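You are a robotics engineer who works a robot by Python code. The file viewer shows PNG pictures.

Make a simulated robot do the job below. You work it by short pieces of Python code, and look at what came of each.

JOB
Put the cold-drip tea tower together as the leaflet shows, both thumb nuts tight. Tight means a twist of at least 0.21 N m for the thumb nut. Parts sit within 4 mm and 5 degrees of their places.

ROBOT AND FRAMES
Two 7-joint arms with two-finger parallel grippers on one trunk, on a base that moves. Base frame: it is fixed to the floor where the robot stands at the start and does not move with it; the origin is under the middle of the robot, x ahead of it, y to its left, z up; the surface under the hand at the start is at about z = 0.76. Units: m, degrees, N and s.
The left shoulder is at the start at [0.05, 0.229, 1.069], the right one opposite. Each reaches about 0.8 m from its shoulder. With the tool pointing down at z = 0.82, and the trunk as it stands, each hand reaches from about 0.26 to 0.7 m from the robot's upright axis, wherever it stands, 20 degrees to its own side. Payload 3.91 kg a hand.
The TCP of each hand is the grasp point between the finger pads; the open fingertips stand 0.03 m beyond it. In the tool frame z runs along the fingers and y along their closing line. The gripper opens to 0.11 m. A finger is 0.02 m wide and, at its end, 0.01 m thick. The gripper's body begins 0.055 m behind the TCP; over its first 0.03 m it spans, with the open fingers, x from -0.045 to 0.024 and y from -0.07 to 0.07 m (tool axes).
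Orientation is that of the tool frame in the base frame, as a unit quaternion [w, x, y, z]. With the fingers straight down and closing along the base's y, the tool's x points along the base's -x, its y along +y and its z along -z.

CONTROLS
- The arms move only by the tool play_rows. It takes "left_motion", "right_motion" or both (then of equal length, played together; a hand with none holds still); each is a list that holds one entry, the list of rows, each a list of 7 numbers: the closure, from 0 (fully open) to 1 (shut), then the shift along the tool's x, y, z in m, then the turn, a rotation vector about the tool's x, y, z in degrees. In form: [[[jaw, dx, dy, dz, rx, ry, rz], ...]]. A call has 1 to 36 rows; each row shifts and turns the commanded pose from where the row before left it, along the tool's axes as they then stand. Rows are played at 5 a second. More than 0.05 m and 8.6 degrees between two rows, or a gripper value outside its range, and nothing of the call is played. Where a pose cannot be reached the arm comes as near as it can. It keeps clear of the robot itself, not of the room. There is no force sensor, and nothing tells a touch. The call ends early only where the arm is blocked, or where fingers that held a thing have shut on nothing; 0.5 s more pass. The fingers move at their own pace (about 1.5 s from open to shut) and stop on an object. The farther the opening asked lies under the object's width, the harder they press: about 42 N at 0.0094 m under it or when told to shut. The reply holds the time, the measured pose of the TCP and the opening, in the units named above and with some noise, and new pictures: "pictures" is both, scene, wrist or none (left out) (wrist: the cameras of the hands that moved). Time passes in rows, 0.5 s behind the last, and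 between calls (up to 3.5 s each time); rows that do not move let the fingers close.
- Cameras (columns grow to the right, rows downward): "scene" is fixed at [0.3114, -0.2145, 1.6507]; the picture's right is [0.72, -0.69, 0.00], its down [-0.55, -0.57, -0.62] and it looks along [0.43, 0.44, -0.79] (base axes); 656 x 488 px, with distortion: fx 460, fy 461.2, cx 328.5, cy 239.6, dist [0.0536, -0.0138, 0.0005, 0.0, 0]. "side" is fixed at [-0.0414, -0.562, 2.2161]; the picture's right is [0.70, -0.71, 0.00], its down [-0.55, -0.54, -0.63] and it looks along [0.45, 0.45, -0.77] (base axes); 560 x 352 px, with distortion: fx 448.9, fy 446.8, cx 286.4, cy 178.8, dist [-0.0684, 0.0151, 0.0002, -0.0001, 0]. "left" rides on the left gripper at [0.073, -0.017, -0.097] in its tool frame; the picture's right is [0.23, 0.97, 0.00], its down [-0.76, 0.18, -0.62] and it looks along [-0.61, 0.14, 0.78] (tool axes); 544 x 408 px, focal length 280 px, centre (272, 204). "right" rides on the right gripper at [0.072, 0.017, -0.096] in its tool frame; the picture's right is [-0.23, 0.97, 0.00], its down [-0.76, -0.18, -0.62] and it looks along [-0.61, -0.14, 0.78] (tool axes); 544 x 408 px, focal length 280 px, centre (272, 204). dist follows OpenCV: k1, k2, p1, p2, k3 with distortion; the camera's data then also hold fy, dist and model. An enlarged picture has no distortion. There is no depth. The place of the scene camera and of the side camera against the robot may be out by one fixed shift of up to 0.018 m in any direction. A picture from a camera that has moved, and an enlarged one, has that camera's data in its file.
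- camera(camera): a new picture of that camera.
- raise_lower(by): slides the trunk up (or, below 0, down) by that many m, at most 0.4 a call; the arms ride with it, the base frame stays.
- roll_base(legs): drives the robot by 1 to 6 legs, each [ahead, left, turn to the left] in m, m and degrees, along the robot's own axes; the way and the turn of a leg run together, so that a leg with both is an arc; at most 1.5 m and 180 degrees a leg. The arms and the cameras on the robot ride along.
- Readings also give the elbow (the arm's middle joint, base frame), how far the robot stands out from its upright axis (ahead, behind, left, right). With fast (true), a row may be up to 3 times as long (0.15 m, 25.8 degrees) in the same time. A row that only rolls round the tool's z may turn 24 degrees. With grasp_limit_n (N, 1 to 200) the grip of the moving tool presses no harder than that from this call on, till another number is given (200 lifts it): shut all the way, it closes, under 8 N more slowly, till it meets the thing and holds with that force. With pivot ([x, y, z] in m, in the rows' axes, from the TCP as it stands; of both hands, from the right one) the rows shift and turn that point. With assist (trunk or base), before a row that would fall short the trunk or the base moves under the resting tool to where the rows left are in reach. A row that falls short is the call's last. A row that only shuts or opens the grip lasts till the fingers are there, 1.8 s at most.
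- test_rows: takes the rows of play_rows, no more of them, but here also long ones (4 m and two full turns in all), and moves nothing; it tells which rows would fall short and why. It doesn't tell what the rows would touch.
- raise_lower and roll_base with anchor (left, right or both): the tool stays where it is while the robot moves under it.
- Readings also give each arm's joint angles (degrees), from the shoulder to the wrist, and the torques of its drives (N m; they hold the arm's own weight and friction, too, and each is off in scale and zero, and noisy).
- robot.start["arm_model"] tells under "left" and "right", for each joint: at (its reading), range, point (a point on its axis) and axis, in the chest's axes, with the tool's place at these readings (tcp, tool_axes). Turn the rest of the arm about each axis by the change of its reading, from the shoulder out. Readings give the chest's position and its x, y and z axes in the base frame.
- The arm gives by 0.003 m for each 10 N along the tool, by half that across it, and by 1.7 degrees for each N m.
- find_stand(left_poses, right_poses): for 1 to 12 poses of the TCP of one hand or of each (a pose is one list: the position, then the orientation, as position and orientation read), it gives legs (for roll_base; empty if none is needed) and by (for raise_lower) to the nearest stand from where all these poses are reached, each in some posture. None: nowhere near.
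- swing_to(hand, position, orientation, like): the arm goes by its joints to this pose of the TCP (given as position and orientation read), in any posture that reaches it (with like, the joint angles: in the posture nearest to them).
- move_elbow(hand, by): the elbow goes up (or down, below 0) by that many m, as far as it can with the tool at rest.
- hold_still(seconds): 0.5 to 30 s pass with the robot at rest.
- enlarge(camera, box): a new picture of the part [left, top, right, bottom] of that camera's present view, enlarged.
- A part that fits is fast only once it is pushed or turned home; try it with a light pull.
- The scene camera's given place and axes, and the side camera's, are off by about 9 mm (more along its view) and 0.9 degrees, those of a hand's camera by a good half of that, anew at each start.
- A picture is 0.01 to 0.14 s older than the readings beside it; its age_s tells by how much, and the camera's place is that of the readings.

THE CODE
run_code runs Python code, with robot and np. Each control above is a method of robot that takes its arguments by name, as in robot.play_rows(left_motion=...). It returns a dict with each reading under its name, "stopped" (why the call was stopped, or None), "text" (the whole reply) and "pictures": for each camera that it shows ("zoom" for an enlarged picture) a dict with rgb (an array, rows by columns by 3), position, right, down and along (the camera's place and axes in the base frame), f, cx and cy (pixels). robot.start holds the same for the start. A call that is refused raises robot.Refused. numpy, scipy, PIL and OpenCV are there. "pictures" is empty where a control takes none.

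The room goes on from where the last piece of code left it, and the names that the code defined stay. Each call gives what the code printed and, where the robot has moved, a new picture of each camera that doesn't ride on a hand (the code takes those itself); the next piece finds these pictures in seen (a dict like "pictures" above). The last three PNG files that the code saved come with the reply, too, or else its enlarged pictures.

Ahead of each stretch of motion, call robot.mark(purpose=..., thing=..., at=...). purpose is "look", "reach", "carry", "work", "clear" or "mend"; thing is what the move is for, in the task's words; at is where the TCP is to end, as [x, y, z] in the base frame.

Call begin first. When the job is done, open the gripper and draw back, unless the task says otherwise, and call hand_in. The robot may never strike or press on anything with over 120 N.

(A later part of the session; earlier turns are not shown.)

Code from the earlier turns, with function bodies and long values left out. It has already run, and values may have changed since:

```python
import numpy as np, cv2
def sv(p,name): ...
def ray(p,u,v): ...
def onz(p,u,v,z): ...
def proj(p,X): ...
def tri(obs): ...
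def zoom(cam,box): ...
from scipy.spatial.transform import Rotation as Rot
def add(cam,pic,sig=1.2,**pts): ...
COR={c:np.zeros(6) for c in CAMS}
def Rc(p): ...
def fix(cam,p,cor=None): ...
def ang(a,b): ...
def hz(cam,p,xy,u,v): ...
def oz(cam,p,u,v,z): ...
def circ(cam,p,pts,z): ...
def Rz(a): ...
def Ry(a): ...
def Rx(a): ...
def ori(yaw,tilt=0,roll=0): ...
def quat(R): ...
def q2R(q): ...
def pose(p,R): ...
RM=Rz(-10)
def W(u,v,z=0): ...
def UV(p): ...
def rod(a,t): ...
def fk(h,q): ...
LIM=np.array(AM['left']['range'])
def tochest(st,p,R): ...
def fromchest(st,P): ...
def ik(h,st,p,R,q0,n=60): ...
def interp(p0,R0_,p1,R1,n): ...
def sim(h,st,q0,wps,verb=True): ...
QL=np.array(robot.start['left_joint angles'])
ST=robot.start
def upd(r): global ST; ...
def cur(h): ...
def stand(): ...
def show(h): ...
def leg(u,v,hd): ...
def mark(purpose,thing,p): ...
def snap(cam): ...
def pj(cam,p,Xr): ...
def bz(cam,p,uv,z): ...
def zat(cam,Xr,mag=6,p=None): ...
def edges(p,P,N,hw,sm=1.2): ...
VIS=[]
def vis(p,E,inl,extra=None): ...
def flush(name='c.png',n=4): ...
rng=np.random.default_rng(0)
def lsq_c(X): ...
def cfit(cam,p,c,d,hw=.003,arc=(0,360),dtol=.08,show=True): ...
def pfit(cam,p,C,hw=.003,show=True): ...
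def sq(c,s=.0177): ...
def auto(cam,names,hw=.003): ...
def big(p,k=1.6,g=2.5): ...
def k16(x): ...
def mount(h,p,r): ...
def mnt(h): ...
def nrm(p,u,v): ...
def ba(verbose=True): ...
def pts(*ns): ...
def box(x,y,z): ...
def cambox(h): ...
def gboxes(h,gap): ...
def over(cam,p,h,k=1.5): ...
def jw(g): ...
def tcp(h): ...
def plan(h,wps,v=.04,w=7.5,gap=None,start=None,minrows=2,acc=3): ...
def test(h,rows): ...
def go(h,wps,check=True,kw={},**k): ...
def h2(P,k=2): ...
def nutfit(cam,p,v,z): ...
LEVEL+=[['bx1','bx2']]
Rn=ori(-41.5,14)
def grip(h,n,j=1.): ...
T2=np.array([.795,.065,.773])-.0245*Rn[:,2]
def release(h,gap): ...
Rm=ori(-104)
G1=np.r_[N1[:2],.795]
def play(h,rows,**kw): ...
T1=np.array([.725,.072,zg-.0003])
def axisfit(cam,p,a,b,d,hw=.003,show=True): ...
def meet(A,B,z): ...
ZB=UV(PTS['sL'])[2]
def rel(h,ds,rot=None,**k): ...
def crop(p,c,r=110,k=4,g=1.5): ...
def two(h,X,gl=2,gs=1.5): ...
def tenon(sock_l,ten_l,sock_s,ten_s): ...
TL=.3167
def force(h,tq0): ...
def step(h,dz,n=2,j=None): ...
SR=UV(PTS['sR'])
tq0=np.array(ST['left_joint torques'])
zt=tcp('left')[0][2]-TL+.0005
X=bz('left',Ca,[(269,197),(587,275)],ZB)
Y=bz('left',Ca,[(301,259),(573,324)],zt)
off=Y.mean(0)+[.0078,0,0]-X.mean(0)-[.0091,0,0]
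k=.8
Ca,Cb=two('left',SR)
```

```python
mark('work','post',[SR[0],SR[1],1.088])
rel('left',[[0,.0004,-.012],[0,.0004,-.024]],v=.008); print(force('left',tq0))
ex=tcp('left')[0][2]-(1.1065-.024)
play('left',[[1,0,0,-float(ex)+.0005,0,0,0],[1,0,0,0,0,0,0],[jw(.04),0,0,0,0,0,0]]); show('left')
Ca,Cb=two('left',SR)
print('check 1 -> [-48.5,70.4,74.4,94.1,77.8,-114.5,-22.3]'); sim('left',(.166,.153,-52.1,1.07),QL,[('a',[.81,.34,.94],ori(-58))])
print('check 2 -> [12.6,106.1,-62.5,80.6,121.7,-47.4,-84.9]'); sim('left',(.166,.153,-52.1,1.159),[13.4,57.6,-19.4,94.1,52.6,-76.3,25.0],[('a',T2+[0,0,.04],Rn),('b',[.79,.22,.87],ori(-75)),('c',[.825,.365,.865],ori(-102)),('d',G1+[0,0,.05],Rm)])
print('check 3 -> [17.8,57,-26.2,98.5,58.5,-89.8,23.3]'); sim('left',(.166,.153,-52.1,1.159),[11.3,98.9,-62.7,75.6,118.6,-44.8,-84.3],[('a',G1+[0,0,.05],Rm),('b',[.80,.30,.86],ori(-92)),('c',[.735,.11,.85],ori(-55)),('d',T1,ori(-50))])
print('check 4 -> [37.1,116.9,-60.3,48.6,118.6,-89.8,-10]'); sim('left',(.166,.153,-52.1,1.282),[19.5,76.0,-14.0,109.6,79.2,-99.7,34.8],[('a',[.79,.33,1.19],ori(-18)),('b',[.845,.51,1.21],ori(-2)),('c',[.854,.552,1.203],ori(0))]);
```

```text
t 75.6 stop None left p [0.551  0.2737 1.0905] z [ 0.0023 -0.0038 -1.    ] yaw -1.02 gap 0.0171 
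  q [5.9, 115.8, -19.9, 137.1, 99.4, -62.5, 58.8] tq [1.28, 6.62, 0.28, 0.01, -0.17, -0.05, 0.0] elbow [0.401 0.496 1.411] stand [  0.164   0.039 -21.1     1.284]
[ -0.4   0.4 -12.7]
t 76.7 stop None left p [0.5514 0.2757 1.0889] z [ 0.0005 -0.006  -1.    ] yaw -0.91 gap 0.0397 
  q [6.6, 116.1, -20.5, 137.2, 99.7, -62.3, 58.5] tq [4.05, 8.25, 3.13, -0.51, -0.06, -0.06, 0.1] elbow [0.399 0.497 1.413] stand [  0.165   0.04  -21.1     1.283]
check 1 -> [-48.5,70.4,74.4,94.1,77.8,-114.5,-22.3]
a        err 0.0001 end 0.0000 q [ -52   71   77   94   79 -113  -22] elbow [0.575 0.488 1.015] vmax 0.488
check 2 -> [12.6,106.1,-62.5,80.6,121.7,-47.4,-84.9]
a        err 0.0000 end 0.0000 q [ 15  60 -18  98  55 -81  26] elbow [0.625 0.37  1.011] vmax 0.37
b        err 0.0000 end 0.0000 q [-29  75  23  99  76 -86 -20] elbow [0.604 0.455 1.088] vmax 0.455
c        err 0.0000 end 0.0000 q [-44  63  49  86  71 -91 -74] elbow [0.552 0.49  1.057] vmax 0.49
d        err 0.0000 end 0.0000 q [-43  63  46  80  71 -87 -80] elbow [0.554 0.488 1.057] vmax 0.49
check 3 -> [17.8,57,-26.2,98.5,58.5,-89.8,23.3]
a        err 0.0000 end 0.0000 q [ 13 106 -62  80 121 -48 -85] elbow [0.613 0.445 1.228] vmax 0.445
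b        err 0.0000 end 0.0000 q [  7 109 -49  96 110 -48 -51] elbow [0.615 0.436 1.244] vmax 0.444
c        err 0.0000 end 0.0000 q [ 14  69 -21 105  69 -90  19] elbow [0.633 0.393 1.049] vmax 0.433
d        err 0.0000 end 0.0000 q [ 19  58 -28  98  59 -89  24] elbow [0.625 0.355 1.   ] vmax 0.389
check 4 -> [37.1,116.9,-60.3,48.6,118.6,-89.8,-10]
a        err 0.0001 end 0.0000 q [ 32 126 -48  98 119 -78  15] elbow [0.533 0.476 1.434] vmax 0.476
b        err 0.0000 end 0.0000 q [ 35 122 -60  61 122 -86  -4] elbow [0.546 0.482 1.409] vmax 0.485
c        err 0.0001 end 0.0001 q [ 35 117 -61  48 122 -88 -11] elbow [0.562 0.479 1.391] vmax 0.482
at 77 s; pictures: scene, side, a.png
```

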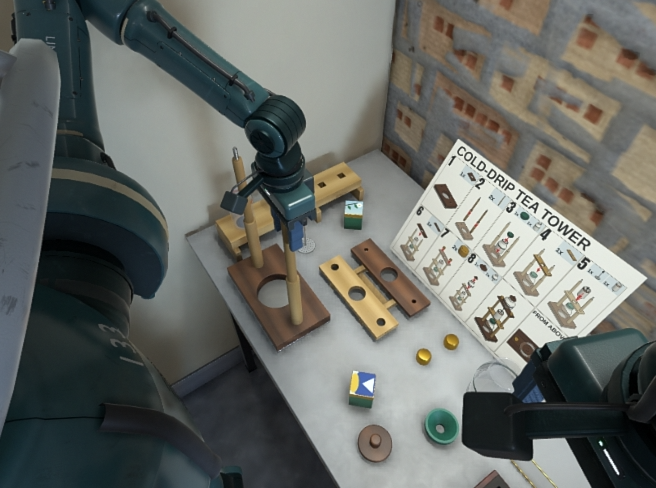

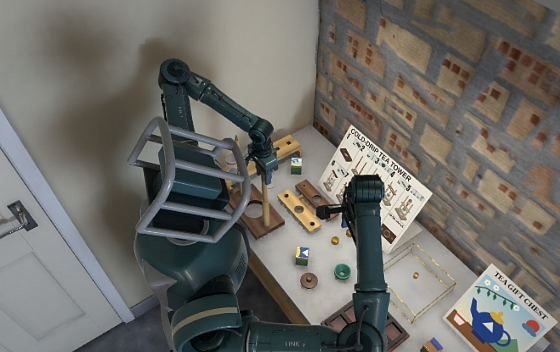

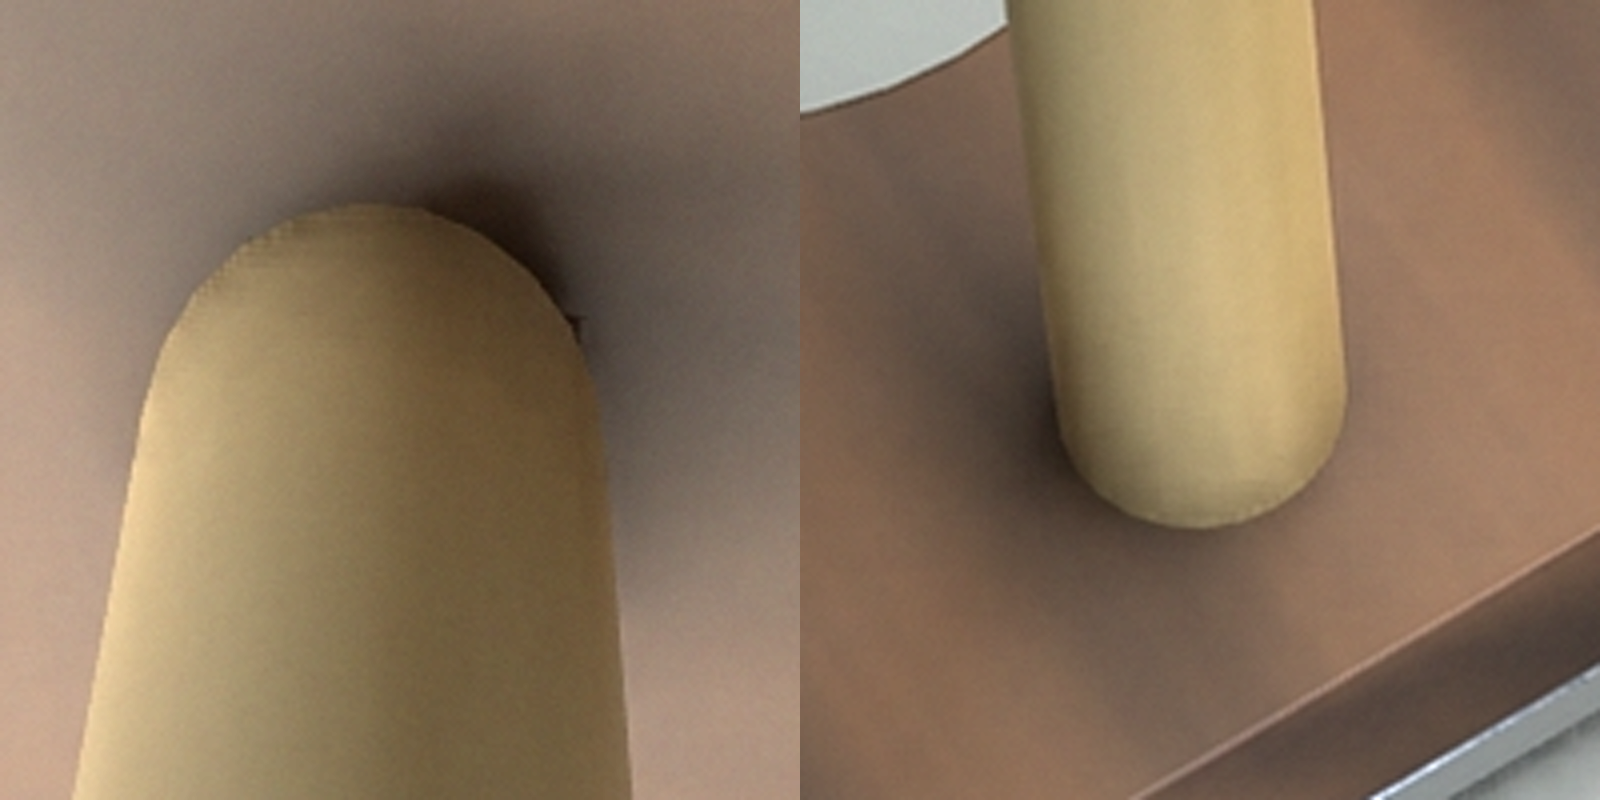

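```python
def sd_cyl(X,c,r,z0,z1):
    d=np.c_[np.linalg.norm(X[:,:2]-c,axis=1)-r,np.maximum(z0-X[:,2],X[:,2]-z1)]; return np.minimum(d.max(1),0)+np.linalg.norm(np.maximum(d,0),axis=1)
def sd_box(X,lo,hi):
    d=np.maximum(np.array(lo)-X,X-np.array(hi)); return np.minimum(d.max(1),0)+np.linalg.norm(np.maximum(d,0),axis=1)
def sd_leaf(X):
    d=np.c_[(X-[.843,0,.762])@[-.853,0,.521],X[:,1]-.339,-.092-X[:,1],X[:,2]-1.03]; return np.minimum(d.max(1),0)+np.linalg.norm(np.maximum(d,0),axis=1)
cy=lambda *a:(lambda X:sd_cyl(X,*a)); bx=lambda *a:(lambda X:sd_box(X,*a))
TC=np.array([.5505,.3582])
ALL=dict(wall=lambda X:.645-X[:,1],table=bx([.45,-1,.7],[1.1,.65,.761]),leaf=sd_leaf,rack=bx([.53,.5,.76],[.895,.595,.826]),base=bx([.485,.243,.76],[.616,.473,.795]),
 postL=cy([.5507,.443],.011,.79,1.131),postR=cy([.5502,.2734],.011,.79,1.131),box1=cy([.82,.447],.03,.76,.818),box2=cy([.575,.08],.031,.76,.818),chest=bx([.69,-.38,.76],[.95,-.13,.84]),
 cup0=cy([.573,.548],.029,.82,.909),globe0=cy([.6875,.549],.051,.82,.905),filt0=cy([.679,.45],.008,.76,.86),car0=cy([.776,-.058],.043,.76,.883),lid0=cy([.545,-.005],.031,.76,.795),nutA=cy([.726,.071],.015,.76,.782),nutB=cy([.795,.066],.015,.76,.782),
 plates=bx([.665,.15,.76],[.815,.368,.785]),shelf=bx([.522,.25,.945],[.579,.466,.957]),top=bx([.522,.25,1.107],[.579,.466,1.14]),cup1=cy(TC,.029,.95,1.04),globe1=cy(TC,.051,1.12,1.2))
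def bodypts(h,st,q,gap):
    t,R,P,A=fk(h,q); S,E,Wr=P[1],P[3],P[5]; L=[]
    for s in np.linspace(.25,.85,6): L.append((*(S+(E-S)*s),.052,0))
    L.append((*E,.066,1))
    for s in np.linspace(.15,.9,10): L.append((*(E+(Wr-E)*s),.048-.01*s,2))
    L.append((*Wr,.05,3))
    for z in(-.15,-.125,-.11): L.append((*(t+R@[0,0,z]),.036,3))
    mp,mR=mnt(h); cp=mp+mR@(COR[h][:3]*.5+[0,0,-.012]); L.append((*(t+R@cp),.023,4))
    for s in(.3,.6): L.append((*(t+R@(cp*(1-s)+s*np.array([.02,0,-.125]))),.012,4))
    G=[(x,y,z,0,5) for x in(-.024,0,.024) for y in np.linspace(-.053,.053,9) for z in(-.055,-.075,-.095)]+[(-.045,y,z,0,5) for y in(-.016,0,.016) for z in(-.06,-.08,-.1)]
    G+=[(x,s*(gap/2+y),z,0,6) for s in(-1,1) for x in(-.011,.011) for y,z in((0,.03),(.01,.03),(.014,0),(0,0),(.016,-.025),(.016,-.05))]
    G=np.array(G); L=np.vstack([L,np.c_[t+G[:,:3]@R.T,G[:,3:]]]); L[:,:3]=fromchest(st,L[:,:3]); return L
PART=['upper','elbow','fore','wrist','cam','body','finger']
def clear(h,st,qs,gap,skip=(),n=3):
    L=np.vstack([bodypts(h,st,q,gap) for q in qs]); out=[]
    for k,f in ALL.items():
        if k in skip: continue
        d=f(L[:,:3])-L[:,3]
        if k in('table','plates'): d=np.where(L[:,4]==6,9,d)
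        i=d.argmin(); out.append((round(float(d[i]),3),k,PART[int(L[i,4])]))
    return sorted(out)[:n]
def simp(h,st,q,wps,gap=.07,skip=(),name='',**k):
    t,R,_,_=fk(h,q); p=fromchest(st,t); R=Rz(st[2])@R; rows=plan(h,wps,start=(p,R),**k); qs=[];worst=0
    for r in rows:
        p1=p+R@r[1:4]; R1=R@Rot.from_rotvec(r[4:],degrees=True).as_matrix()
        for a,b in interp(p,R,p1,R1,2): q,e=ik(h,st,a,b,q); worst=max(worst,e)
        qs.append(q); p,R=p1,R1
    print(f'{name:7s} n{len(rows)} err {worst:.4f}',np.round(q).astype(int),'elb',fromchest(st,fk(h,q)[2][3]).round(2),clear(h,st,qs,gap,skip)); return q
def gp(c,R,back=.022): return np.array(c,float)-back*R[:,2]
Z=lambda z:np.array([0,0,z])
def rightplan(st):
    print(st,fromchest(st,[.05,-.229,0])); q=np.array(ST['right_joint angles']); sk=['shelf','top','cup1','globe1','car0']
    Ra,Rb_=ori(-30,-30),ori(-8,-30); g=gp([.776,-.058,.875],Ra); T=gp([*TC,.885],Rb_)
    q=simp('right',st,q,[(g+Z(.08),Ra),(g,Ra)],.08,sk,'carafe')
    q=simp('right',st,q,[(g+Z(.055),Ra),([.70,.25,.955],Rb_),([.64,.35,.955],Rb_),(T+Z(.045),Rb_),(T,Rb_)],.075,sk,'place')
    g=gp([.6615,-.049,.78],Ra)
    q=simp('right',st,q,[(T+[.03,0,.04],Rb_),([.68,.32,.94],Rb_),(g+Z(.08),Ra),(g,Ra)],.075,sk,'funnel')
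    q=simp('right',st,q,[(g+Z(.06),Ra),([.68,.25,.945],Rb_),([.64,.35,.955],Rb_),(T+Z(.045),Rb_),(T+Z(.015),Rb_)],.075,sk,'place')
    Rp=ori(-90,-50); g=gp([.696,.172,.78],Rp); T=gp([.55,.271,.952],Rp)
    q=simp('right',st,q,[([.60,.358,.96],Rb_),([.68,.32,.94],ori(-25,-33)),(g+Z(.06),Rp),(g,Rp)],.075,sk,'shelf')
    q=simp('right',st,q,[(g+Z(.06),Rp),([.66,.2,1.13],Rp),(T+Z(.21),Rp),(T,Rp)],.06,sk,'place'); sk=['top','globe1','car0','cup0']
    Rf=ori(-85,-40); g=gp([.679,.45,.852],Rf)
    q=simp('right',st,q,[(T+[0,-.05,.02],Rp),([.65,.2,.99],Rp),(g+Z(.07),Rf),(g,Rf)],.04,sk+['filt0','shelf'],'filter'); T=gp([*TC,1.055],Rb_)
    q=simp('right',st,q,[(g+Z(.06),Rf),([.67,.39,1.15],ori(-40,-35)),(T+Z(.11),Rb_),(T,Rb_)],.03,sk+['filt0','cup1'],'place'); sk+=['filt0']
    g=gp([.786,.172,.78],Rp); T2_=gp([.55,.271,1.114],Rp)
    q=simp('right',st,q,[(T+[.03,0,.04],Rb_),([.69,.32,1.08],ori(-25,-33)),(g+Z(.06),Rp),(g,Rp)],.075,sk,'top')
    q=simp('right',st,q,[(g+Z(.06),Rp),([.68,.2,1.13],Rp),(T2_+Z(.045),Rp),(T2_,Rp)],.06,sk,'place')
    Rt=ori(30); g=np.array([.726,.071,.795])
    q=simp('right',st,q,[(T2_+[0,-.05,.02],Rp),([.66,.14,1.08],ori(-60,-35)),(g+Z(.06),Rt),(g,Rt)],.05,sk+['nutA'],'nutA')
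    q=simp('right',st,q,[(g+Z(.06),Rt),([.66,.22,1.17],ori(60)),([.55,.443,1.2],ori(90)),([.55,.443,1.155],ori(90))],.04,sk+['nutA','postL'],'nutL')
    q=simp('right',st,q,[([.55,.443,1.2],ori(90)),([.55,.273,1.2],ori(90)),([.55,.273,1.155],ori(90))],.04,sk+['postL','postR'],'nutR')
rightplan((.168,.08,38,1.25))
```

```text
(0.168, 0.08, 38, 1.25) [ 0.3484 -0.0697  1.25  ]
carafe  n19 err 0.0001 [  61   67  -86   57  -62   83 -131] elb [ 0.62 -0.21  1.18] [(0.034, 'chest', 'finger'), (0.075, 'leaf', 'body'), (0.106, 'nutB', 'finger')]
place   n20 err 0.0000 [ 70  16 -89  61 -74  77 -94] elb [0.61 0.06 1.14] [(0.02, 'postR', 'finger'), (0.024, 'postL', 'finger'), (0.043, 'chest', 'finger')]
funnel  n20 err 0.0000 [  49   72  -93   79  -61   58 -125] elb [ 0.59 -0.25  1.17] [(0.007, 'chest', 'body'), (0.021, 'postR', 'finger'), (0.025, 'postL', 'finger')]
place   n19 err 0.0000 [ 71  16 -89  63 -74  78 -93] elb [0.62 0.05 1.15] [(0.008, 'chest', 'body'), (0.02, 'postR', 'finger'), (0.024, 'postL', 'finger')]
shelf   n17 err 0.0000 [ 31  57 -70  81 -51  20 -82] elb [ 0.58 -0.2   1.09] [(0.016, 'nutA', 'body'), (0.022, 'postR', 'finger'), (0.024, 'postL', 'finger')]
place   n22 err 0.0001 [  59   58  -90  126 -145   33   34] elb [ 0.63 -0.17  1.16] [(0.014, 'postR', 'finger'), (0.025, 'nutA', 'body'), (0.039, 'box2', 'body')]
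filter  n17 err 0.0001 [ 66  16 -93  52 -81  32 -33] elb [0.61 0.05 1.13] [(0.009, 'postR', 'finger'), (0.033, 'globe0', 'finger'), (0.043, 'rack', 'finger')]
place   n18 err 0.0000 [ 86  20 -85  73 -65  88 -82] elb [0.64 0.04 1.23] [(0.021, 'postR', 'body'), (0.032, 'postL', 'body'), (0.033, 'globe0', 'finger')]
top     n18 err 0.0001 [ 40  49 -70  57 -41  36 -94] elb [ 0.6  -0.15  1.09] [(0.01, 'leaf', 'finger'), (0.016, 'cup1', 'finger'), (0.016, 'nutB', 'body')]
place   n18 err 0.0001 [  84   62  -83  135 -113   47   29] elb [ 0.64 -0.18  1.24] [(0.009, 'postR', 'finger'), (0.021, 'leaf', 'finger'), (0.025, 'nutB', 'body')]
nutA    n23 err 0.0001 [  62   55 -100   83 -104   56 -138] elb [ 0.63 -0.16  1.16] [(0.014, 'postR', 'finger'), (0.031, 'nutB', 'finger'), (0.068, 'plates', 'body')]
nutL    n23 err 0.0189 [  93   -3  -75   56  -96  104 -172] elb [0.57 0.15 1.27] [(0.032, 'nutB', 'finger'), (0.046, 'postR', 'finger'), (0.076, 'plates', 'body')]
nutR    n11 err 0.0206 [  87   27  -68  104  -88  110 -155] elb [0.65 0.01 1.24] [(0.097, 'cup1', 'finger'), (0.155, 'wall', 'wrist'), (0.168, 'shelf', 'finger')]
at 77 s; pictures: none, as the robot has not moved
```

```python
RS=(.168,.08,38,1.25)
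def back(st1,st0,p,R):
    a,b=tochest(st1,p,R); return fromchest(st0,a),Rz(st0[2])@b
def turnclear(s0,s1,qd,gap=.11,sk=()):
    lg=leg(*s1[:3]); res={}
    for h,q in qd.items():
        out=[]
        for f in np.linspace(0,1,13):
            th=lg[2]*f; d=Rz(s0[2]+th/2)@np.array([lg[0],lg[1],0])*f*np.sinc(np.radians(th)/2/np.pi)
            out+=[c+(round(f,2),) for c in clear(h,(s0[0]+d[0],s0[1]+d[1],s0[2]+th,s0[3]),[q],gap,sk,2)]
        print(' turn',h,sorted(out)[:1],sorted([o for o in out if o[1]!='wall'])[:1])
def leftplan(q,st=RS,tc=45,tg=50):
    sk=['top','globe1','car0','cup0','cup1']; Rc_=ori(0,tc); g=gp([.573,.548,.892],Rc_,.012); T=gp([*TC,1.024],Rc_,.012)
    q=simp('left',st,q,[(g+[-.09,0,.08],Rc_),(g,Rc_)],.075,sk,'cup')
    q=simp('left',st,q,[(g+Z(.06),Rc_),([.49,.53,1.03],Rc_),([.46,.44,1.07],Rc_),([.49,.365,1.08],Rc_),(T+Z(.05),Rc_),(T,Rc_)],.06,sk,'place')
    sk=['globe0','globe1','car0','cup0','filt0']; Rg_=ori(0,tg); g=gp([.6875,.549,.925],Rg_,.02); T2_=gp([*TC,1.22],Rg_,.02)
    q=simp('left',st,q,[(T+[-.1,0,.03],Rc_),([.38,.42,1.12],Rc_)],.075,sk+['cup1'],'wait')
    q=simp('left',st,q,[([.46,.545,1.03],Rg_),(g+[-.07,0,.05],Rg_),(g,Rg_)],.075,sk,'globe')
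    q=simp('left',st,q,[(g+Z(.07),Rg_),([.62,.55,1.2],Rg_),([.55,.54,1.29],Rg_),(T2_+Z(.07),Rg_),(T2_,Rg_)],.06,sk,'place')
s0=stand(); t,R=tcp('left'); sk=['shelf','top','cup1','globe1']
for pk,Rk in [([.38,.42,1.13],ori(-5,40)),([.40,.42,1.2],ori(10,30)),([.37,.45,1.05],ori(10,50))]:
    p0,R0_=back(RS,s0,pk,Rk); print('park',pk,'now',p0)
    q=simp('left',s0,np.array(ST['left_joint angles']),[(t+Z(.085),R),(p0,R0_)],.04,sk,'park')
    turnclear(s0,RS,{'left':q,'right':ST['right_joint angles']},sk=sk); leftplan(q)
```

```text
park [0.38, 0.42, 1.13] now [0.5654 0.0331 1.1631]
park    n15 err 0.0058 [-32 129  33 142  72 -29  52] elb [0.49 0.41 1.45] [(0.008, 'postR', 'finger'), (0.061, 'wall', 'elbow'), (0.107, 'postL', 'body')]
 turn left [(0.011, 'postR', 'finger', np.float64(0.5))] [(0.011, 'postR', 'finger', np.float64(0.5))]
 turn right [(0.154, 'postR', 'finger', np.float64(0.92))] [(0.154, 'postR', 'finger', np.float64(0.92))]
cup     n12 err 0.1062 [-66 147  27 101 -13  -8 128] elb [0.16 0.57 1.34] [(-0.014, 'wall', 'elbow'), (0.036, 'shelf', 'finger'), (0.058, 'postL', 'finger')]
place   n15 err 0.0622 [-66 147  52 123  39 -33  84] elb [0.17 0.57 1.35] [(0.007, 'wall', 'elbow'), (0.011, 'postL', 'finger'), (0.038, 'shelf', 'finger')]
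wait    n7 err 0.0083 [-66 115  66 144  59 -49  54] elb [0.   0.59 1.3 ] [(-0.015, 'wall', 'elbow'), (0.019, 'postL', 'finger'), (0.039, 'top', 'body')]
globe   n13 err 0.1589 [-66 147  36  96  21  -5  94] elb [0.17 0.57 1.34] [(-0.016, 'wall', 'elbow'), (0.039, 'top', 'body'), (0.045, 'shelf', 'finger')]
place   n23 err 0.1187 [-66 147  85 119  70 -56  60] elb [0.17 0.56 1.36] [(0.009, 'wall', 'elbow'), (0.034, 'top', 'body'), (0.048, 'postL', 'body')]
park [0.4, 0.42, 1.2] now [0.5757 0.016  1.2331]
park    n13 err 0.0001 [-20 146  38 131 111 -38  46] elb [0.45 0.35 1.53] [(0.01, 'postR', 'finger'), (0.076, 'wall', 'elbow'), (0.106, 'postL', 'body')]
 turn left [(0.072, 'postR', 'finger', np.float64(0.5))] [(0.072, 'postR', 'finger', np.float64(0.5))]
 turn right [(0.154, 'postR', 'finger', np.float64(0.92))] [(0.154, 'postR', 'finger', np.float64(0.92))]
cup     n13 err 0.1062 [-66 147  27 101 -13  -8 128] elb [0.16 0.57 1.34] [(-0.008, 'wall', 'elbow'), (0.037, 'shelf', 'finger'), (0.058, 'postL', 'finger')]
place   n15 err 0.0622 [-66 147  52 123  39 -33  84] elb [0.17 0.57 1.35] [(0.007, 'wall', 'elbow'), (0.011, 'postL', 'finger'), (0.038, 'shelf', 'finger')]
wait    n7 err 0.0083 [-66 115  66 144  59 -49  54] elb [0.   0.59 1.3 ] [(-0.015, 'wall', 'elbow'), (0.019, 'postL', 'finger'), (0.039, 'top', 'body')]
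globe   n13 err 0.1589 [-66 147  36  96  21  -5  94] elb [0.17 0.57 1.34] [(-0.016, 'wall', 'elbow'), (0.039, 'top', 'body'), (0.045, 'shelf', 'finger')]
place   n23 err 0.1187 [-66 147  85 119  70 -56  60] elb [0.17 0.56 1.36] [(0.009, 'wall', 'elbow'), (0.034, 'top', 'body'), (0.048, 'postL', 'body')]
park [0.37, 0.45, 1.05] now [0.586  0.0571 1.0831]
park    n14 err 0.0286 [-66 117  42 144  18 -46  85] elb [0.53 0.44 1.33] [(0.008, 'postR', 'finger'), (0.067, 'wall', 'elbow'), (0.107, 'postL', 'body')]
 turn left [(-0.027, 'wall', 'elbow', np.float64(0.75))] [(-0.005, 'postR', 'body', np.float64(0.33))]
 turn right [(0.154, 'postR', 'finger', np.float64(0.92))] [(0.154, 'postR', 'finger', np.float64(0.92))]
cup     n10 err 0.1062 [-66 147  27 101 -13  -8 128] elb [0.16 0.57 1.34] [(-0.016, 'wall', 'elbow'), (0.036, 'shelf', 'finger'), (0.057, 'postL', 'finger')]
place   n15 err 0.0622 [-66 147  52 123  39 -33  84] elb [0.17 0.57 1.35] [(0.007, 'wall', 'elbow'), (0.011, 'postL', 'finger'), (0.038, 'shelf', 'finger')]
wait    n7 err 0.0083 [-66 115  66 144  59 -49  54] elb [0.   0.59 1.3 ] [(-0.015, 'wall', 'elbow'), (0.019, 'postL', 'finger'), (0.039, 'top', 'body')]
globe   n13 err 0.1589 [-66 147  36  96  21  -5  94] elb [0.17 0.57 1.34] [(-0.016, 'wall', 'elbow'), (0.039, 'top', 'body'), (0.045, 'shelf', 'finger')]
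place   n23 err 0.1187 [-66 147  85 119  70 -56  60] elb [0.17 0.56 1.36] [(0.009, 'wall', 'elbow'), (0.034, 'top', 'body'), (0.048, 'postL', 'body')]
at 77 s; pictures: none, as the robot has not moved
```

```python
def sols(h,st,p,R,n=40):
    out=[]
    for i in range(n):
        q,e=ik(h,st,p,R,rng.uniform(LIM[:,0],LIM[:,1]),n=120)
        if e<2e-4 and (np.minimum(q-LIM[:,0],LIM[:,1]-q)).min()>4: out.append(q)
    return out
def leftplan(q,st=RS,tc=45,tg=50,ro=0):
    sk=['top','globe1','car0','cup0','cup1']; Rc_=ori(0,tc,ro); g=gp([.573,.548,.892],Rc_,.012); T=gp([*TC,1.024],Rc_,.012)
    q=simp('left',st,q,[(g+[-.09,0,.08],Rc_),(g,Rc_)],.075,sk,'cup')
    q=simp('left',st,q,[(g+Z(.06),Rc_),([.48,.53,1.03],Rc_),([.45,.44,1.07],Rc_),([.48,.365,1.08],Rc_),(T+Z(.05),Rc_),(T,Rc_)],.06,sk,'place')
    sk=['globe0','globe1','car0','cup0','filt0']; Rg_=ori(0,tg,ro); g=gp([.6875,.549,.925],Rg_,.02); T2_=gp([*TC,1.22],Rg_,.02)
    q=simp('left',st,q,[(T+[-.08,0,.03],Rc_),([.41,.46,1.14],Rc_)],.075,sk+['cup1','top'],'wait')
    q=simp('left',st,q,[([.46,.545,1.03],Rg_),(g+[-.07,0,.05],Rg_),(g,Rg_)],.075,sk,'globe')
    q=simp('left',st,q,[(g+Z(.07),Rg_),([.62,.55,1.2],Rg_),([.55,.54,1.29],Rg_),(T2_+Z(.07),Rg_),(T2_,Rg_)],.06,sk,'place')
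qup=simp('left',s0,np.array(ST['left_joint angles']),[(t+Z(.09),R)],.04,sk,'up')
for pk,Rk,ro,tl in [([.41,.47,1.2],ori(-5,50),0,50),([.42,.47,1.21],ori(-10,72,180),180,65)]:
    ss=sols('left',RS,pk,Rk,60); ss=[q for q in ss if q[1]<60]; ss.sort(key=lambda q:q[1])
    for q in ss: print(np.round(q),fromchest(RS,fk('left',q)[2][3]).round(2))
    if ss:
        q=ss[len(ss)//3]; print('swing',clear('left',s0,[qup+(q-qup)*f for f in np.linspace(0,1,25)],.04,sk))
        turnclear(s0,RS,{'left':q},sk=sk); leftplan(q,tc=tl,tg=tl,ro=ro)
```

```text
up      n5 err 0.0000 [ 18 123 -14 134 118 -73  51] elb [0.36 0.49 1.44] [(0.01, 'postR', 'finger'), (0.082, 'wall', 'elbow'), (0.106, 'postL', 'body')]
[  41.   30.   -9.  132.   63. -103.   10.] [0.12 0.53 1.06]
[ 44.  40. -15. 132.  68. -94.  15.] [0.09 0.56 1.09]
[  48.   48.  -22.  132. -109.   85. -162.] [0.06 0.57 1.12]
[  51.   53.  -27.  132. -106.   80. -161.] [0.04 0.58 1.14]
[ 52.  54. -28. 132.  74. -79.  20.] [0.04 0.58 1.15]
[ 57.  58. -34. 132.  76. -74.  21.] [0.03 0.59 1.17]
swing [(-0.02, 'postL', 'elbow'), (0.02, 'postR', 'finger'), (0.055, 'wall', 'elbow')]
 turn left [(-0.019, 'postL', 'elbow', np.float64(0.08))] [(-0.019, 'postL', 'elbow', np.float64(0.08))]
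cup     n12 err 0.0001 [  51   36  -72   80 -126   29 -172] elb [0.13 0.55 1.09] [(0.008, 'wall', 'elbow'), (0.028, 'shelf', 'finger'), (0.041, 'postL', 'finger')]
place   n15 err 0.0001 [  55   30  -72  118 -151   66 -134] elb [0.16 0.54 1.1 ] [(-0.005, 'wall', 'elbow'), (0.029, 'shelf', 'body'), (0.03, 'postL', 'finger')]
wait    n9 err 0.0000 [  61   65  -56  137 -118   61 -146] elb [0.   0.59 1.19] [(-0.01, 'wall', 'elbow'), (0.024, 'postL', 'finger'), (0.024, 'postR', 'finger')]
globe   n13 err 0.0177 [  83   17 -119   56  -85   11 -172] elb [0.26 0.53 1.2 ] [(-0.009, 'wall', 'elbow'), (0.036, 'shelf', 'body'), (0.039, 'top', 'wrist')]
place   n21 err 0.0001 [ 135   28 -117  118 -105   38 -112] elb [0.15 0.52 1.44] [(0.011, 'wall', 'elbow'), (0.03, 'top', 'body'), (0.047, 'postL', 'wrist')]
[  28.    9.    9.  134. -122.   97.  -13.] [0.16 0.43 0.99]
[  26.   25.    2.  134. -116.   81.   -5.] [0.1  0.48 1.01]
[  26.   35.   -2.  134. -113.   72.   -1.] [0.06 0.51 1.03]
[  26.   37.   -3.  134. -112.   71.   -0.] [0.05 0.52 1.04]
[  28.   49.  -10.  134. -110.   59.    5.] [0.02 0.54 1.08]
[  31.   57.  -17.  134. -108.   51.    8.] [-0.01  0.56  1.11]
swing [(-0.003, 'postR', 'fore'), (0.003, 'postL', 'elbow'), (0.058, 'wall', 'elbow')]
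 turn left [(-0.003, 'postR', 'fore', np.float64(0.0))] [(-0.003, 'postR', 'fore', np.float64(0.0))]
cup     n12 err 0.0001 [  20   15  -18   79 -124   37  -41] elb [0.12 0.42 0.97] [(0.029, 'shelf', 'body'), (0.041, 'postL', 'finger'), (0.043, 'wall', 'body')]
place   n15 err 0.0221 [  13   13  -35  120 -164   59    7] elb [0.1  0.39 0.96] [(0.021, 'postL', 'finger'), (0.029, 'shelf', 'body'), (0.031, 'postR', 'finger')]
wait    n9 err 0.0049 [  14   26   -4  141 -133   79    1] elb [0.05 0.45 0.98] [(0.019, 'postL', 'finger'), (0.033, 'postR', 'finger'), (0.039, 'shelf', 'finger')]
globe   n13 err 0.0001 [  38    3  -19   57 -128   36  -42] elb [0.22 0.43 1.02] [(0.03, 'shelf', 'body'), (0.042, 'postL', 'finger'), (0.043, 'wall', 'finger')]
place   n21 err 0.0001 [  46    5  -31  127 -154   94   19] elb [0.24 0.45 1.05] [(0.03, 'shelf', 'body'), (0.03, 'top', 'body'), (0.042, 'wall', 'body')]
at 77 s; pictures: none, as the robot has not moved
```

```python
qup=simp('left',s0,np.array(ST['left_joint angles']),[(t+Z(.11),R)],.04,sk,'up')
for RS in[(.168,.06,38,1.282),(.168,.08,38,1.282)]:
    turnclear(s0,RS,{'left':qup},sk=sk)
RS=(.168,.07,38,1.282); RS2=RS[:3]+(1.25,); print(fromchest(RS,fk('left',qup)[0]))
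for pk,Rk in [([.42,.48,1.16],ori(-10,52)),([.42,.50,1.13],ori(-15,55))]:
    ss=sols('left',RS2,pk,Rk,150); ss=[q for q in ss if q[1]<60 and abs(q[6])<90]; ss.sort(key=lambda q:q[1])
    q=ss[0]; print(np.round(q),fromchest(RS2,fk('left',q)[2][3]).round(2))
    print('swing',clear('left',RS,[qup+(q-qup)*f for f in np.linspace(0,1,25)],.04,sk))
    leftplan(q,RS2,55,55)
```

```text
up      n6 err 0.0000 [ 20 124 -12 133 121 -76  49] elb [0.35 0.49 1.45] [(0.01, 'postR', 'finger'), (0.082, 'wall', 'elbow'), (0.106, 'postL', 'body')]
 turn left [(0.039, 'postR', 'finger', np.float64(0.08))] [(0.039, 'postR', 'finger', np.float64(0.08))]
 turn left [(0.034, 'wall', 'elbow', np.float64(0.42))] [(0.039, 'postR', 'finger', np.float64(0.08))]
[0.1657 0.5232 1.1977]
[  32.   13.    4.  127.   53. -110.  -13.] [0.16 0.44 1.  ]
swing [(0.029, 'wall', 'elbow'), (0.107, 'postL', 'finger'), (0.197, 'postR', 'finger')]
cup     n11 err 0.0001 [ 22   1  -1  79  37 -58 -44] elb [0.17 0.37 0.97] [(0.029, 'shelf', 'finger'), (0.04, 'postL', 'finger'), (0.043, 'wall', 'body')]
place   n15 err 0.0001 [ 12  -7 -23 119  11 -79 -12] elb [0.16 0.29 0.95] [(0.029, 'shelf', 'body'), (0.03, 'postL', 'finger'), (0.03, 'postR', 'finger')]
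wait    n9 err 0.0001 [  23    3    5  137   38 -109  -13] elb [0.16 0.38 0.97] [(0.025, 'postL', 'finger'), (0.025, 'postR', 'finger'), (0.05, 'shelf', 'finger')]
globe   n13 err 0.0001 [ 42  -7  -1  54  31 -51 -44] elb [0.26 0.39 1.03] [(0.033, 'shelf', 'body'), (0.042, 'postL', 'finger'), (0.043, 'wall', 'finger')]
place   n21 err 0.0001 [  50   -3  -25  121   26 -108   13] elb [0.28 0.41 1.06] [(0.03, 'top', 'body'), (0.036, 'shelf', 'body'), (0.042, 'wall', 'body')]
[  28.    7.   12.  122.   54. -110.  -28.] [0.17 0.41 0.99]
swing [(0.031, 'wall', 'elbow'), (0.102, 'postL', 'finger'), (0.209, 'postR', 'finger')]
cup     n10 err 0.0001 [ 22  -4   5  79  33 -61 -49] elb [0.19 0.35 0.97] [(0.029, 'shelf', 'finger'), (0.04, 'postL', 'finger'), (0.04, 'wall', 'wrist')]
place   n15 err 0.0001 [  9 -14 -19 119   8 -80 -19] elb [0.17 0.26 0.96] [(0.029, 'shelf', 'body'), (0.03, 'postL', 'finger'), (0.03, 'postR', 'finger')]
wait    n9 err 0.0001 [  24   -5    8  137   32 -114  -20] elb [0.19 0.35 0.98] [(0.025, 'postL', 'finger'), (0.025, 'postR', 'finger'), (0.05, 'shelf', 'finger')]
globe   n13 err 0.0001 [ 42 -10   5  54  26 -53 -47] elb [0.27 0.37 1.04] [(0.033, 'shelf', 'body'), (0.042, 'postL', 'finger'), (0.043, 'wall', 'finger')]
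place   n21 err 0.0001 [  50   -3  -25  121   26 -108   13] elb [0.28 0.41 1.06] [(0.03, 'top', 'body'), (0.036, 'shelf', 'body'), (0.042, 'wall', 'body')]
at 77 s; pictures: none, as the robot has not moved
```

```python
mark('clear','post',t+Z(.11))
go('left',[(t+Z(.11),ori(0))])
print(robot.find_stand(right_poses=[pose(W(.55,.40,1.15),RM@ori(60)),pose(W(.86,-.06,.95),RM@ori(0))])['text'])
La=zat('left',[.55,.2734,1.1295],5); c,d,n=cfit('left',La,[.55,.2734,1.1295],.006,hw=.0015,dtol=.15,show=False); print(c,d,n)
Sa=zat('scene',[.55,.2734,1.1295],6); Sb2=zat('scene',[.55,.443,1.1295],6); print(pj('scene',Sa,c),pj('scene',Sb2,[.5507,.443,1.1295]))
sv(np.hstack([Sa['rgb'],Sb2['rgb']]),'a.png'); L8=snap('left'); sv(np.hstack([L8['rgb'],La['rgb']]),'b.png')
```

```text
t 78.4 stop None left p [0.5499 0.2751 1.1986] z [ 0.0015  0.0062 -1.    ] yaw 0.02 gap 0.0397 
  q [19.1, 124.7, -11.5, 133.1, 121.2, -75.9, 50.6] tq [3.35, 6.99, 3.04, -2.29, 0.02, -0.12, 0.06] elbow [0.351 0.486 1.45 ] stand [  0.165   0.041 -21.1     1.283]
legs: [[0.0, 0.0, 90.0]]
by: 0.0
[0.5494 0.2709 1.1295] 0.006042980792904059 72
[331.1876 250.8312] [329.1432 242.482 ]
at 78 s; pictures: scene, side, a.png, b.png
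```

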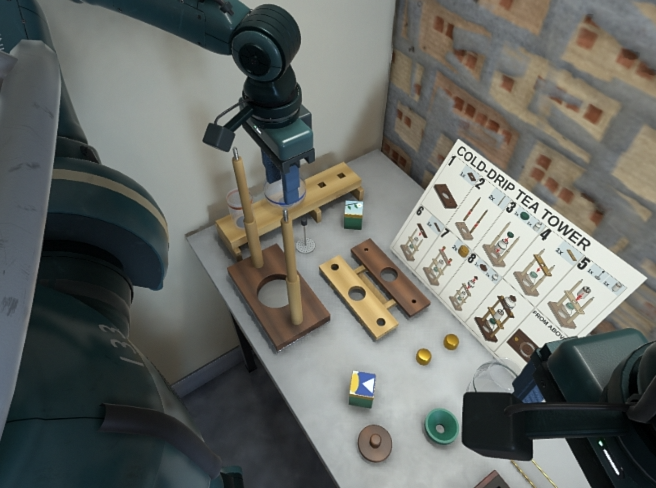

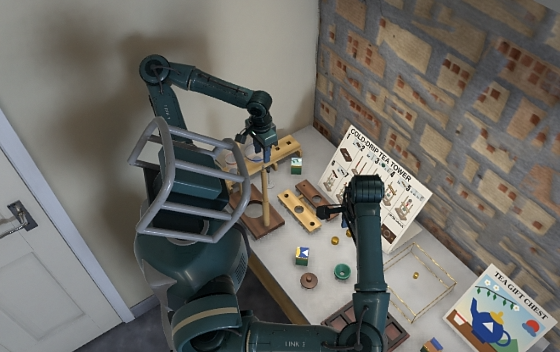

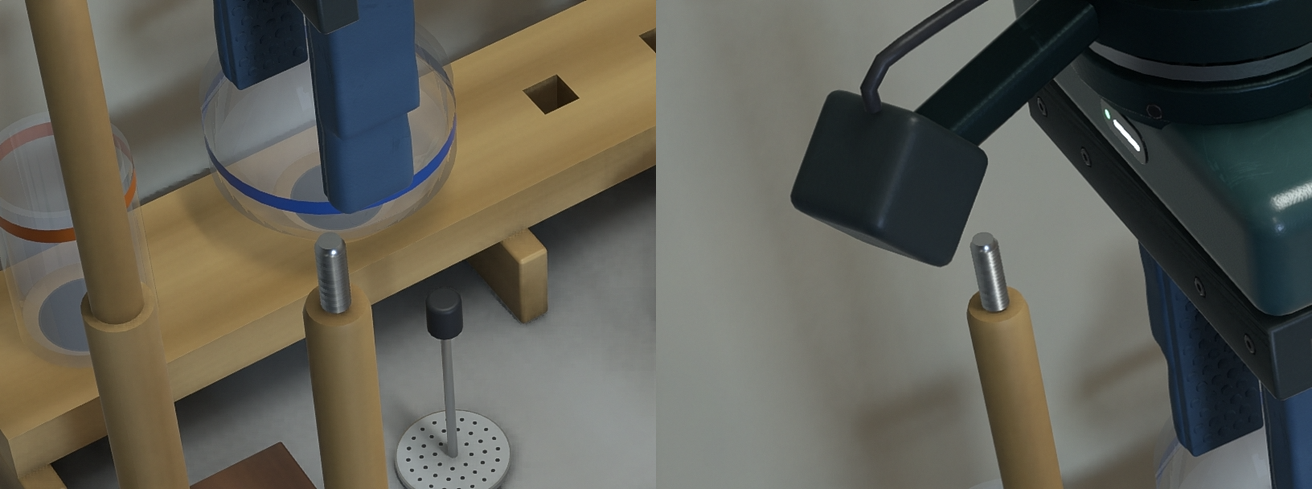

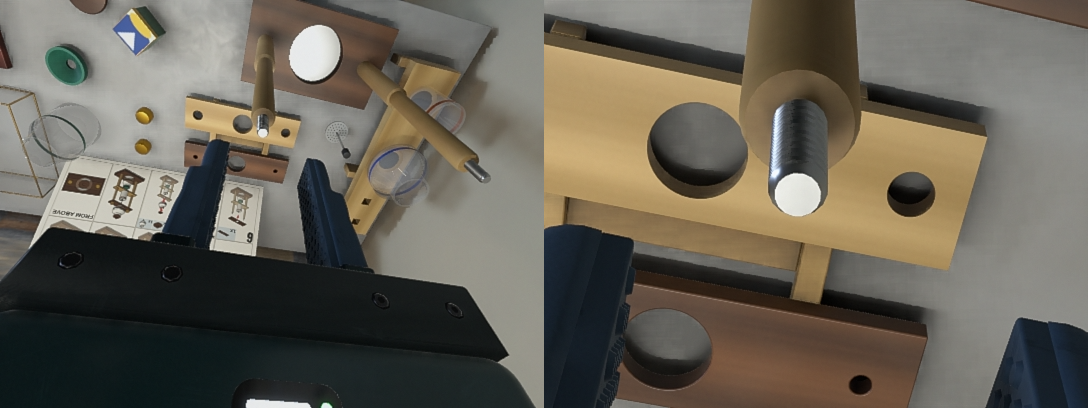

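```python
add('left',La,sig=1,tR=pj('left',La,c)); add('scene',Sa,sig=.8,tR=(331,241)); add('scene',Sb2,sig=.8,tL=(328,239))
Lt2=zat('left',[.5507,.443,1.13],6); c2,d,n=cfit('left',Lt2,bz('left',L8,(486,179),1.13),.006,hw=.001,dtol=.15); print(c2,d,n); add('left',Lt2,sig=1,tL=pj('left',Lt2,c2)); LEVEL.append(['tL','tR'])
auto('left',['fun','shL','shR','tpL','tpR','filt'],.002); VIS.clear()
Lcar=zoom('left',[0,70,150,205]); Lgl=zoom('left',[350,120,470,215]); sv(np.hstack([big(Lcar,1.5,1.2),big(Lgl,1.5,1.2)]),'a.png')
ba(); pts('sL','sR','tL','tR','hole','fun','filt','knob','shL','shR','tpL','tpR')
mark('reach','carafe',[.776,-.058,.895])
r=upd(robot.roll_base(legs=[leg(.168,.07,38)])); show('left'); show('right')
sv(big(snap('right'),2,1.5),'b.png')
```

```text
[0.5492 0.4413 1.13  ] 0.005998442594510759 64
left fun [ 0.1 -1.1] [np.float64(0.059801349413034006), 72]
left shL [-0.1 -1.7] [np.float64(0.01905905731994906), 72]
left shR [-0.1 -1.9] [np.float64(0.01907078082828299), 72]
left tpL [ 0.  -1.5] [np.float64(0.009910096759586788), 72]
left tpR [ 0.1 -1.7] [np.float64(0.009930277455361906), 72]
left filt [-0.4 -1.8] [np.float64(0.04710846709174951), 71]
outliers []
finger/x res [-0.7  0.8 -0.9  0.4  0.2 -0.2 -0.4  0.8 -1.  -0.   0.4  1.5  0.2  0.3  0.  -2.   0.7  0.2 -0.  -0.4 -0.5  0.3  0.6 -0.3 -0.8 -0.1 -0.3 -0.4 -0.1 -0.6 -0.3
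 -0.1  0.3 -1.9 -0.2 -3.6 -1.1 -0.8 -1.3 -1.1  0.1 -1.   0.8  1.5] FP [0.01   0.0004 0.0283]
scene [-0.4  7.3  3.9] [ 1.04 -0.19 -0.33]
side [-8.2  2.6 -6.8] [ 0.58  0.1  -0.09]
left [ 2.5  0.7 -7.9] [-0.08  0.31  0.43]
right [  3.1  -1.4 -13.2] [ 0.03 -0.06  0.34]
sd sR [0.0004 0.0003 0.0007] view noise max [0.0005 0.0006 0.001  0.0016 0.0017 0.0012]
sL [0.551  0.443  0.7938]; sR [0.5503 0.2732 0.7937]; tL [0.5498 0.4425 1.1302]; tR [0.5496 0.2718 1.1302]; hole [0.5508 0.3582 0.7937]; fun [ 0.6616 -0.049   0.7831]; filt [0.68   0.4504 0.7637]; knob [0.6802 0.4503 0.8596]; shL [0.6942 0.3445 0.7859]; shR [0.696  0.1745 0.7857]; tpL [0.7844 0.3452 0.7858]; tpR [0.7861 0.1753 0.7857]
t 81.5 stop None left p [0.1673 0.5211 1.1983] z [-0.0023  0.0033 -1.    ] yaw 58.77 gap 0.0397 
  q [19.1, 124.7, -11.5, 133.1, 121.3, -75.9, 50.6] tq [2.66, 7.64, 3.34, -2.21, -0.05, -0.06, 0.1] elbow [-0.122  0.461  1.45 ] stand [ 0.168  0.07  37.7    1.282]
t 81.5 stop None right p [0.5461 0.2476 1.3138] z [ 0.0008 -0.0018 -1.    ] yaw 37.66 gap 0.1102 
  q [106.8, 26.0, -69.9, 95.0, -70.8, 115.0, -104.0] tq [8.82, 0.08, 7.66, -1.83, -0.11, -0.21, -0.02] elbow [ 0.637 -0.007  1.37 ] stand [ 0.168  0.07  37.7    1.282]
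at 82 s; pictures: scene, side, a.png, b.png
```

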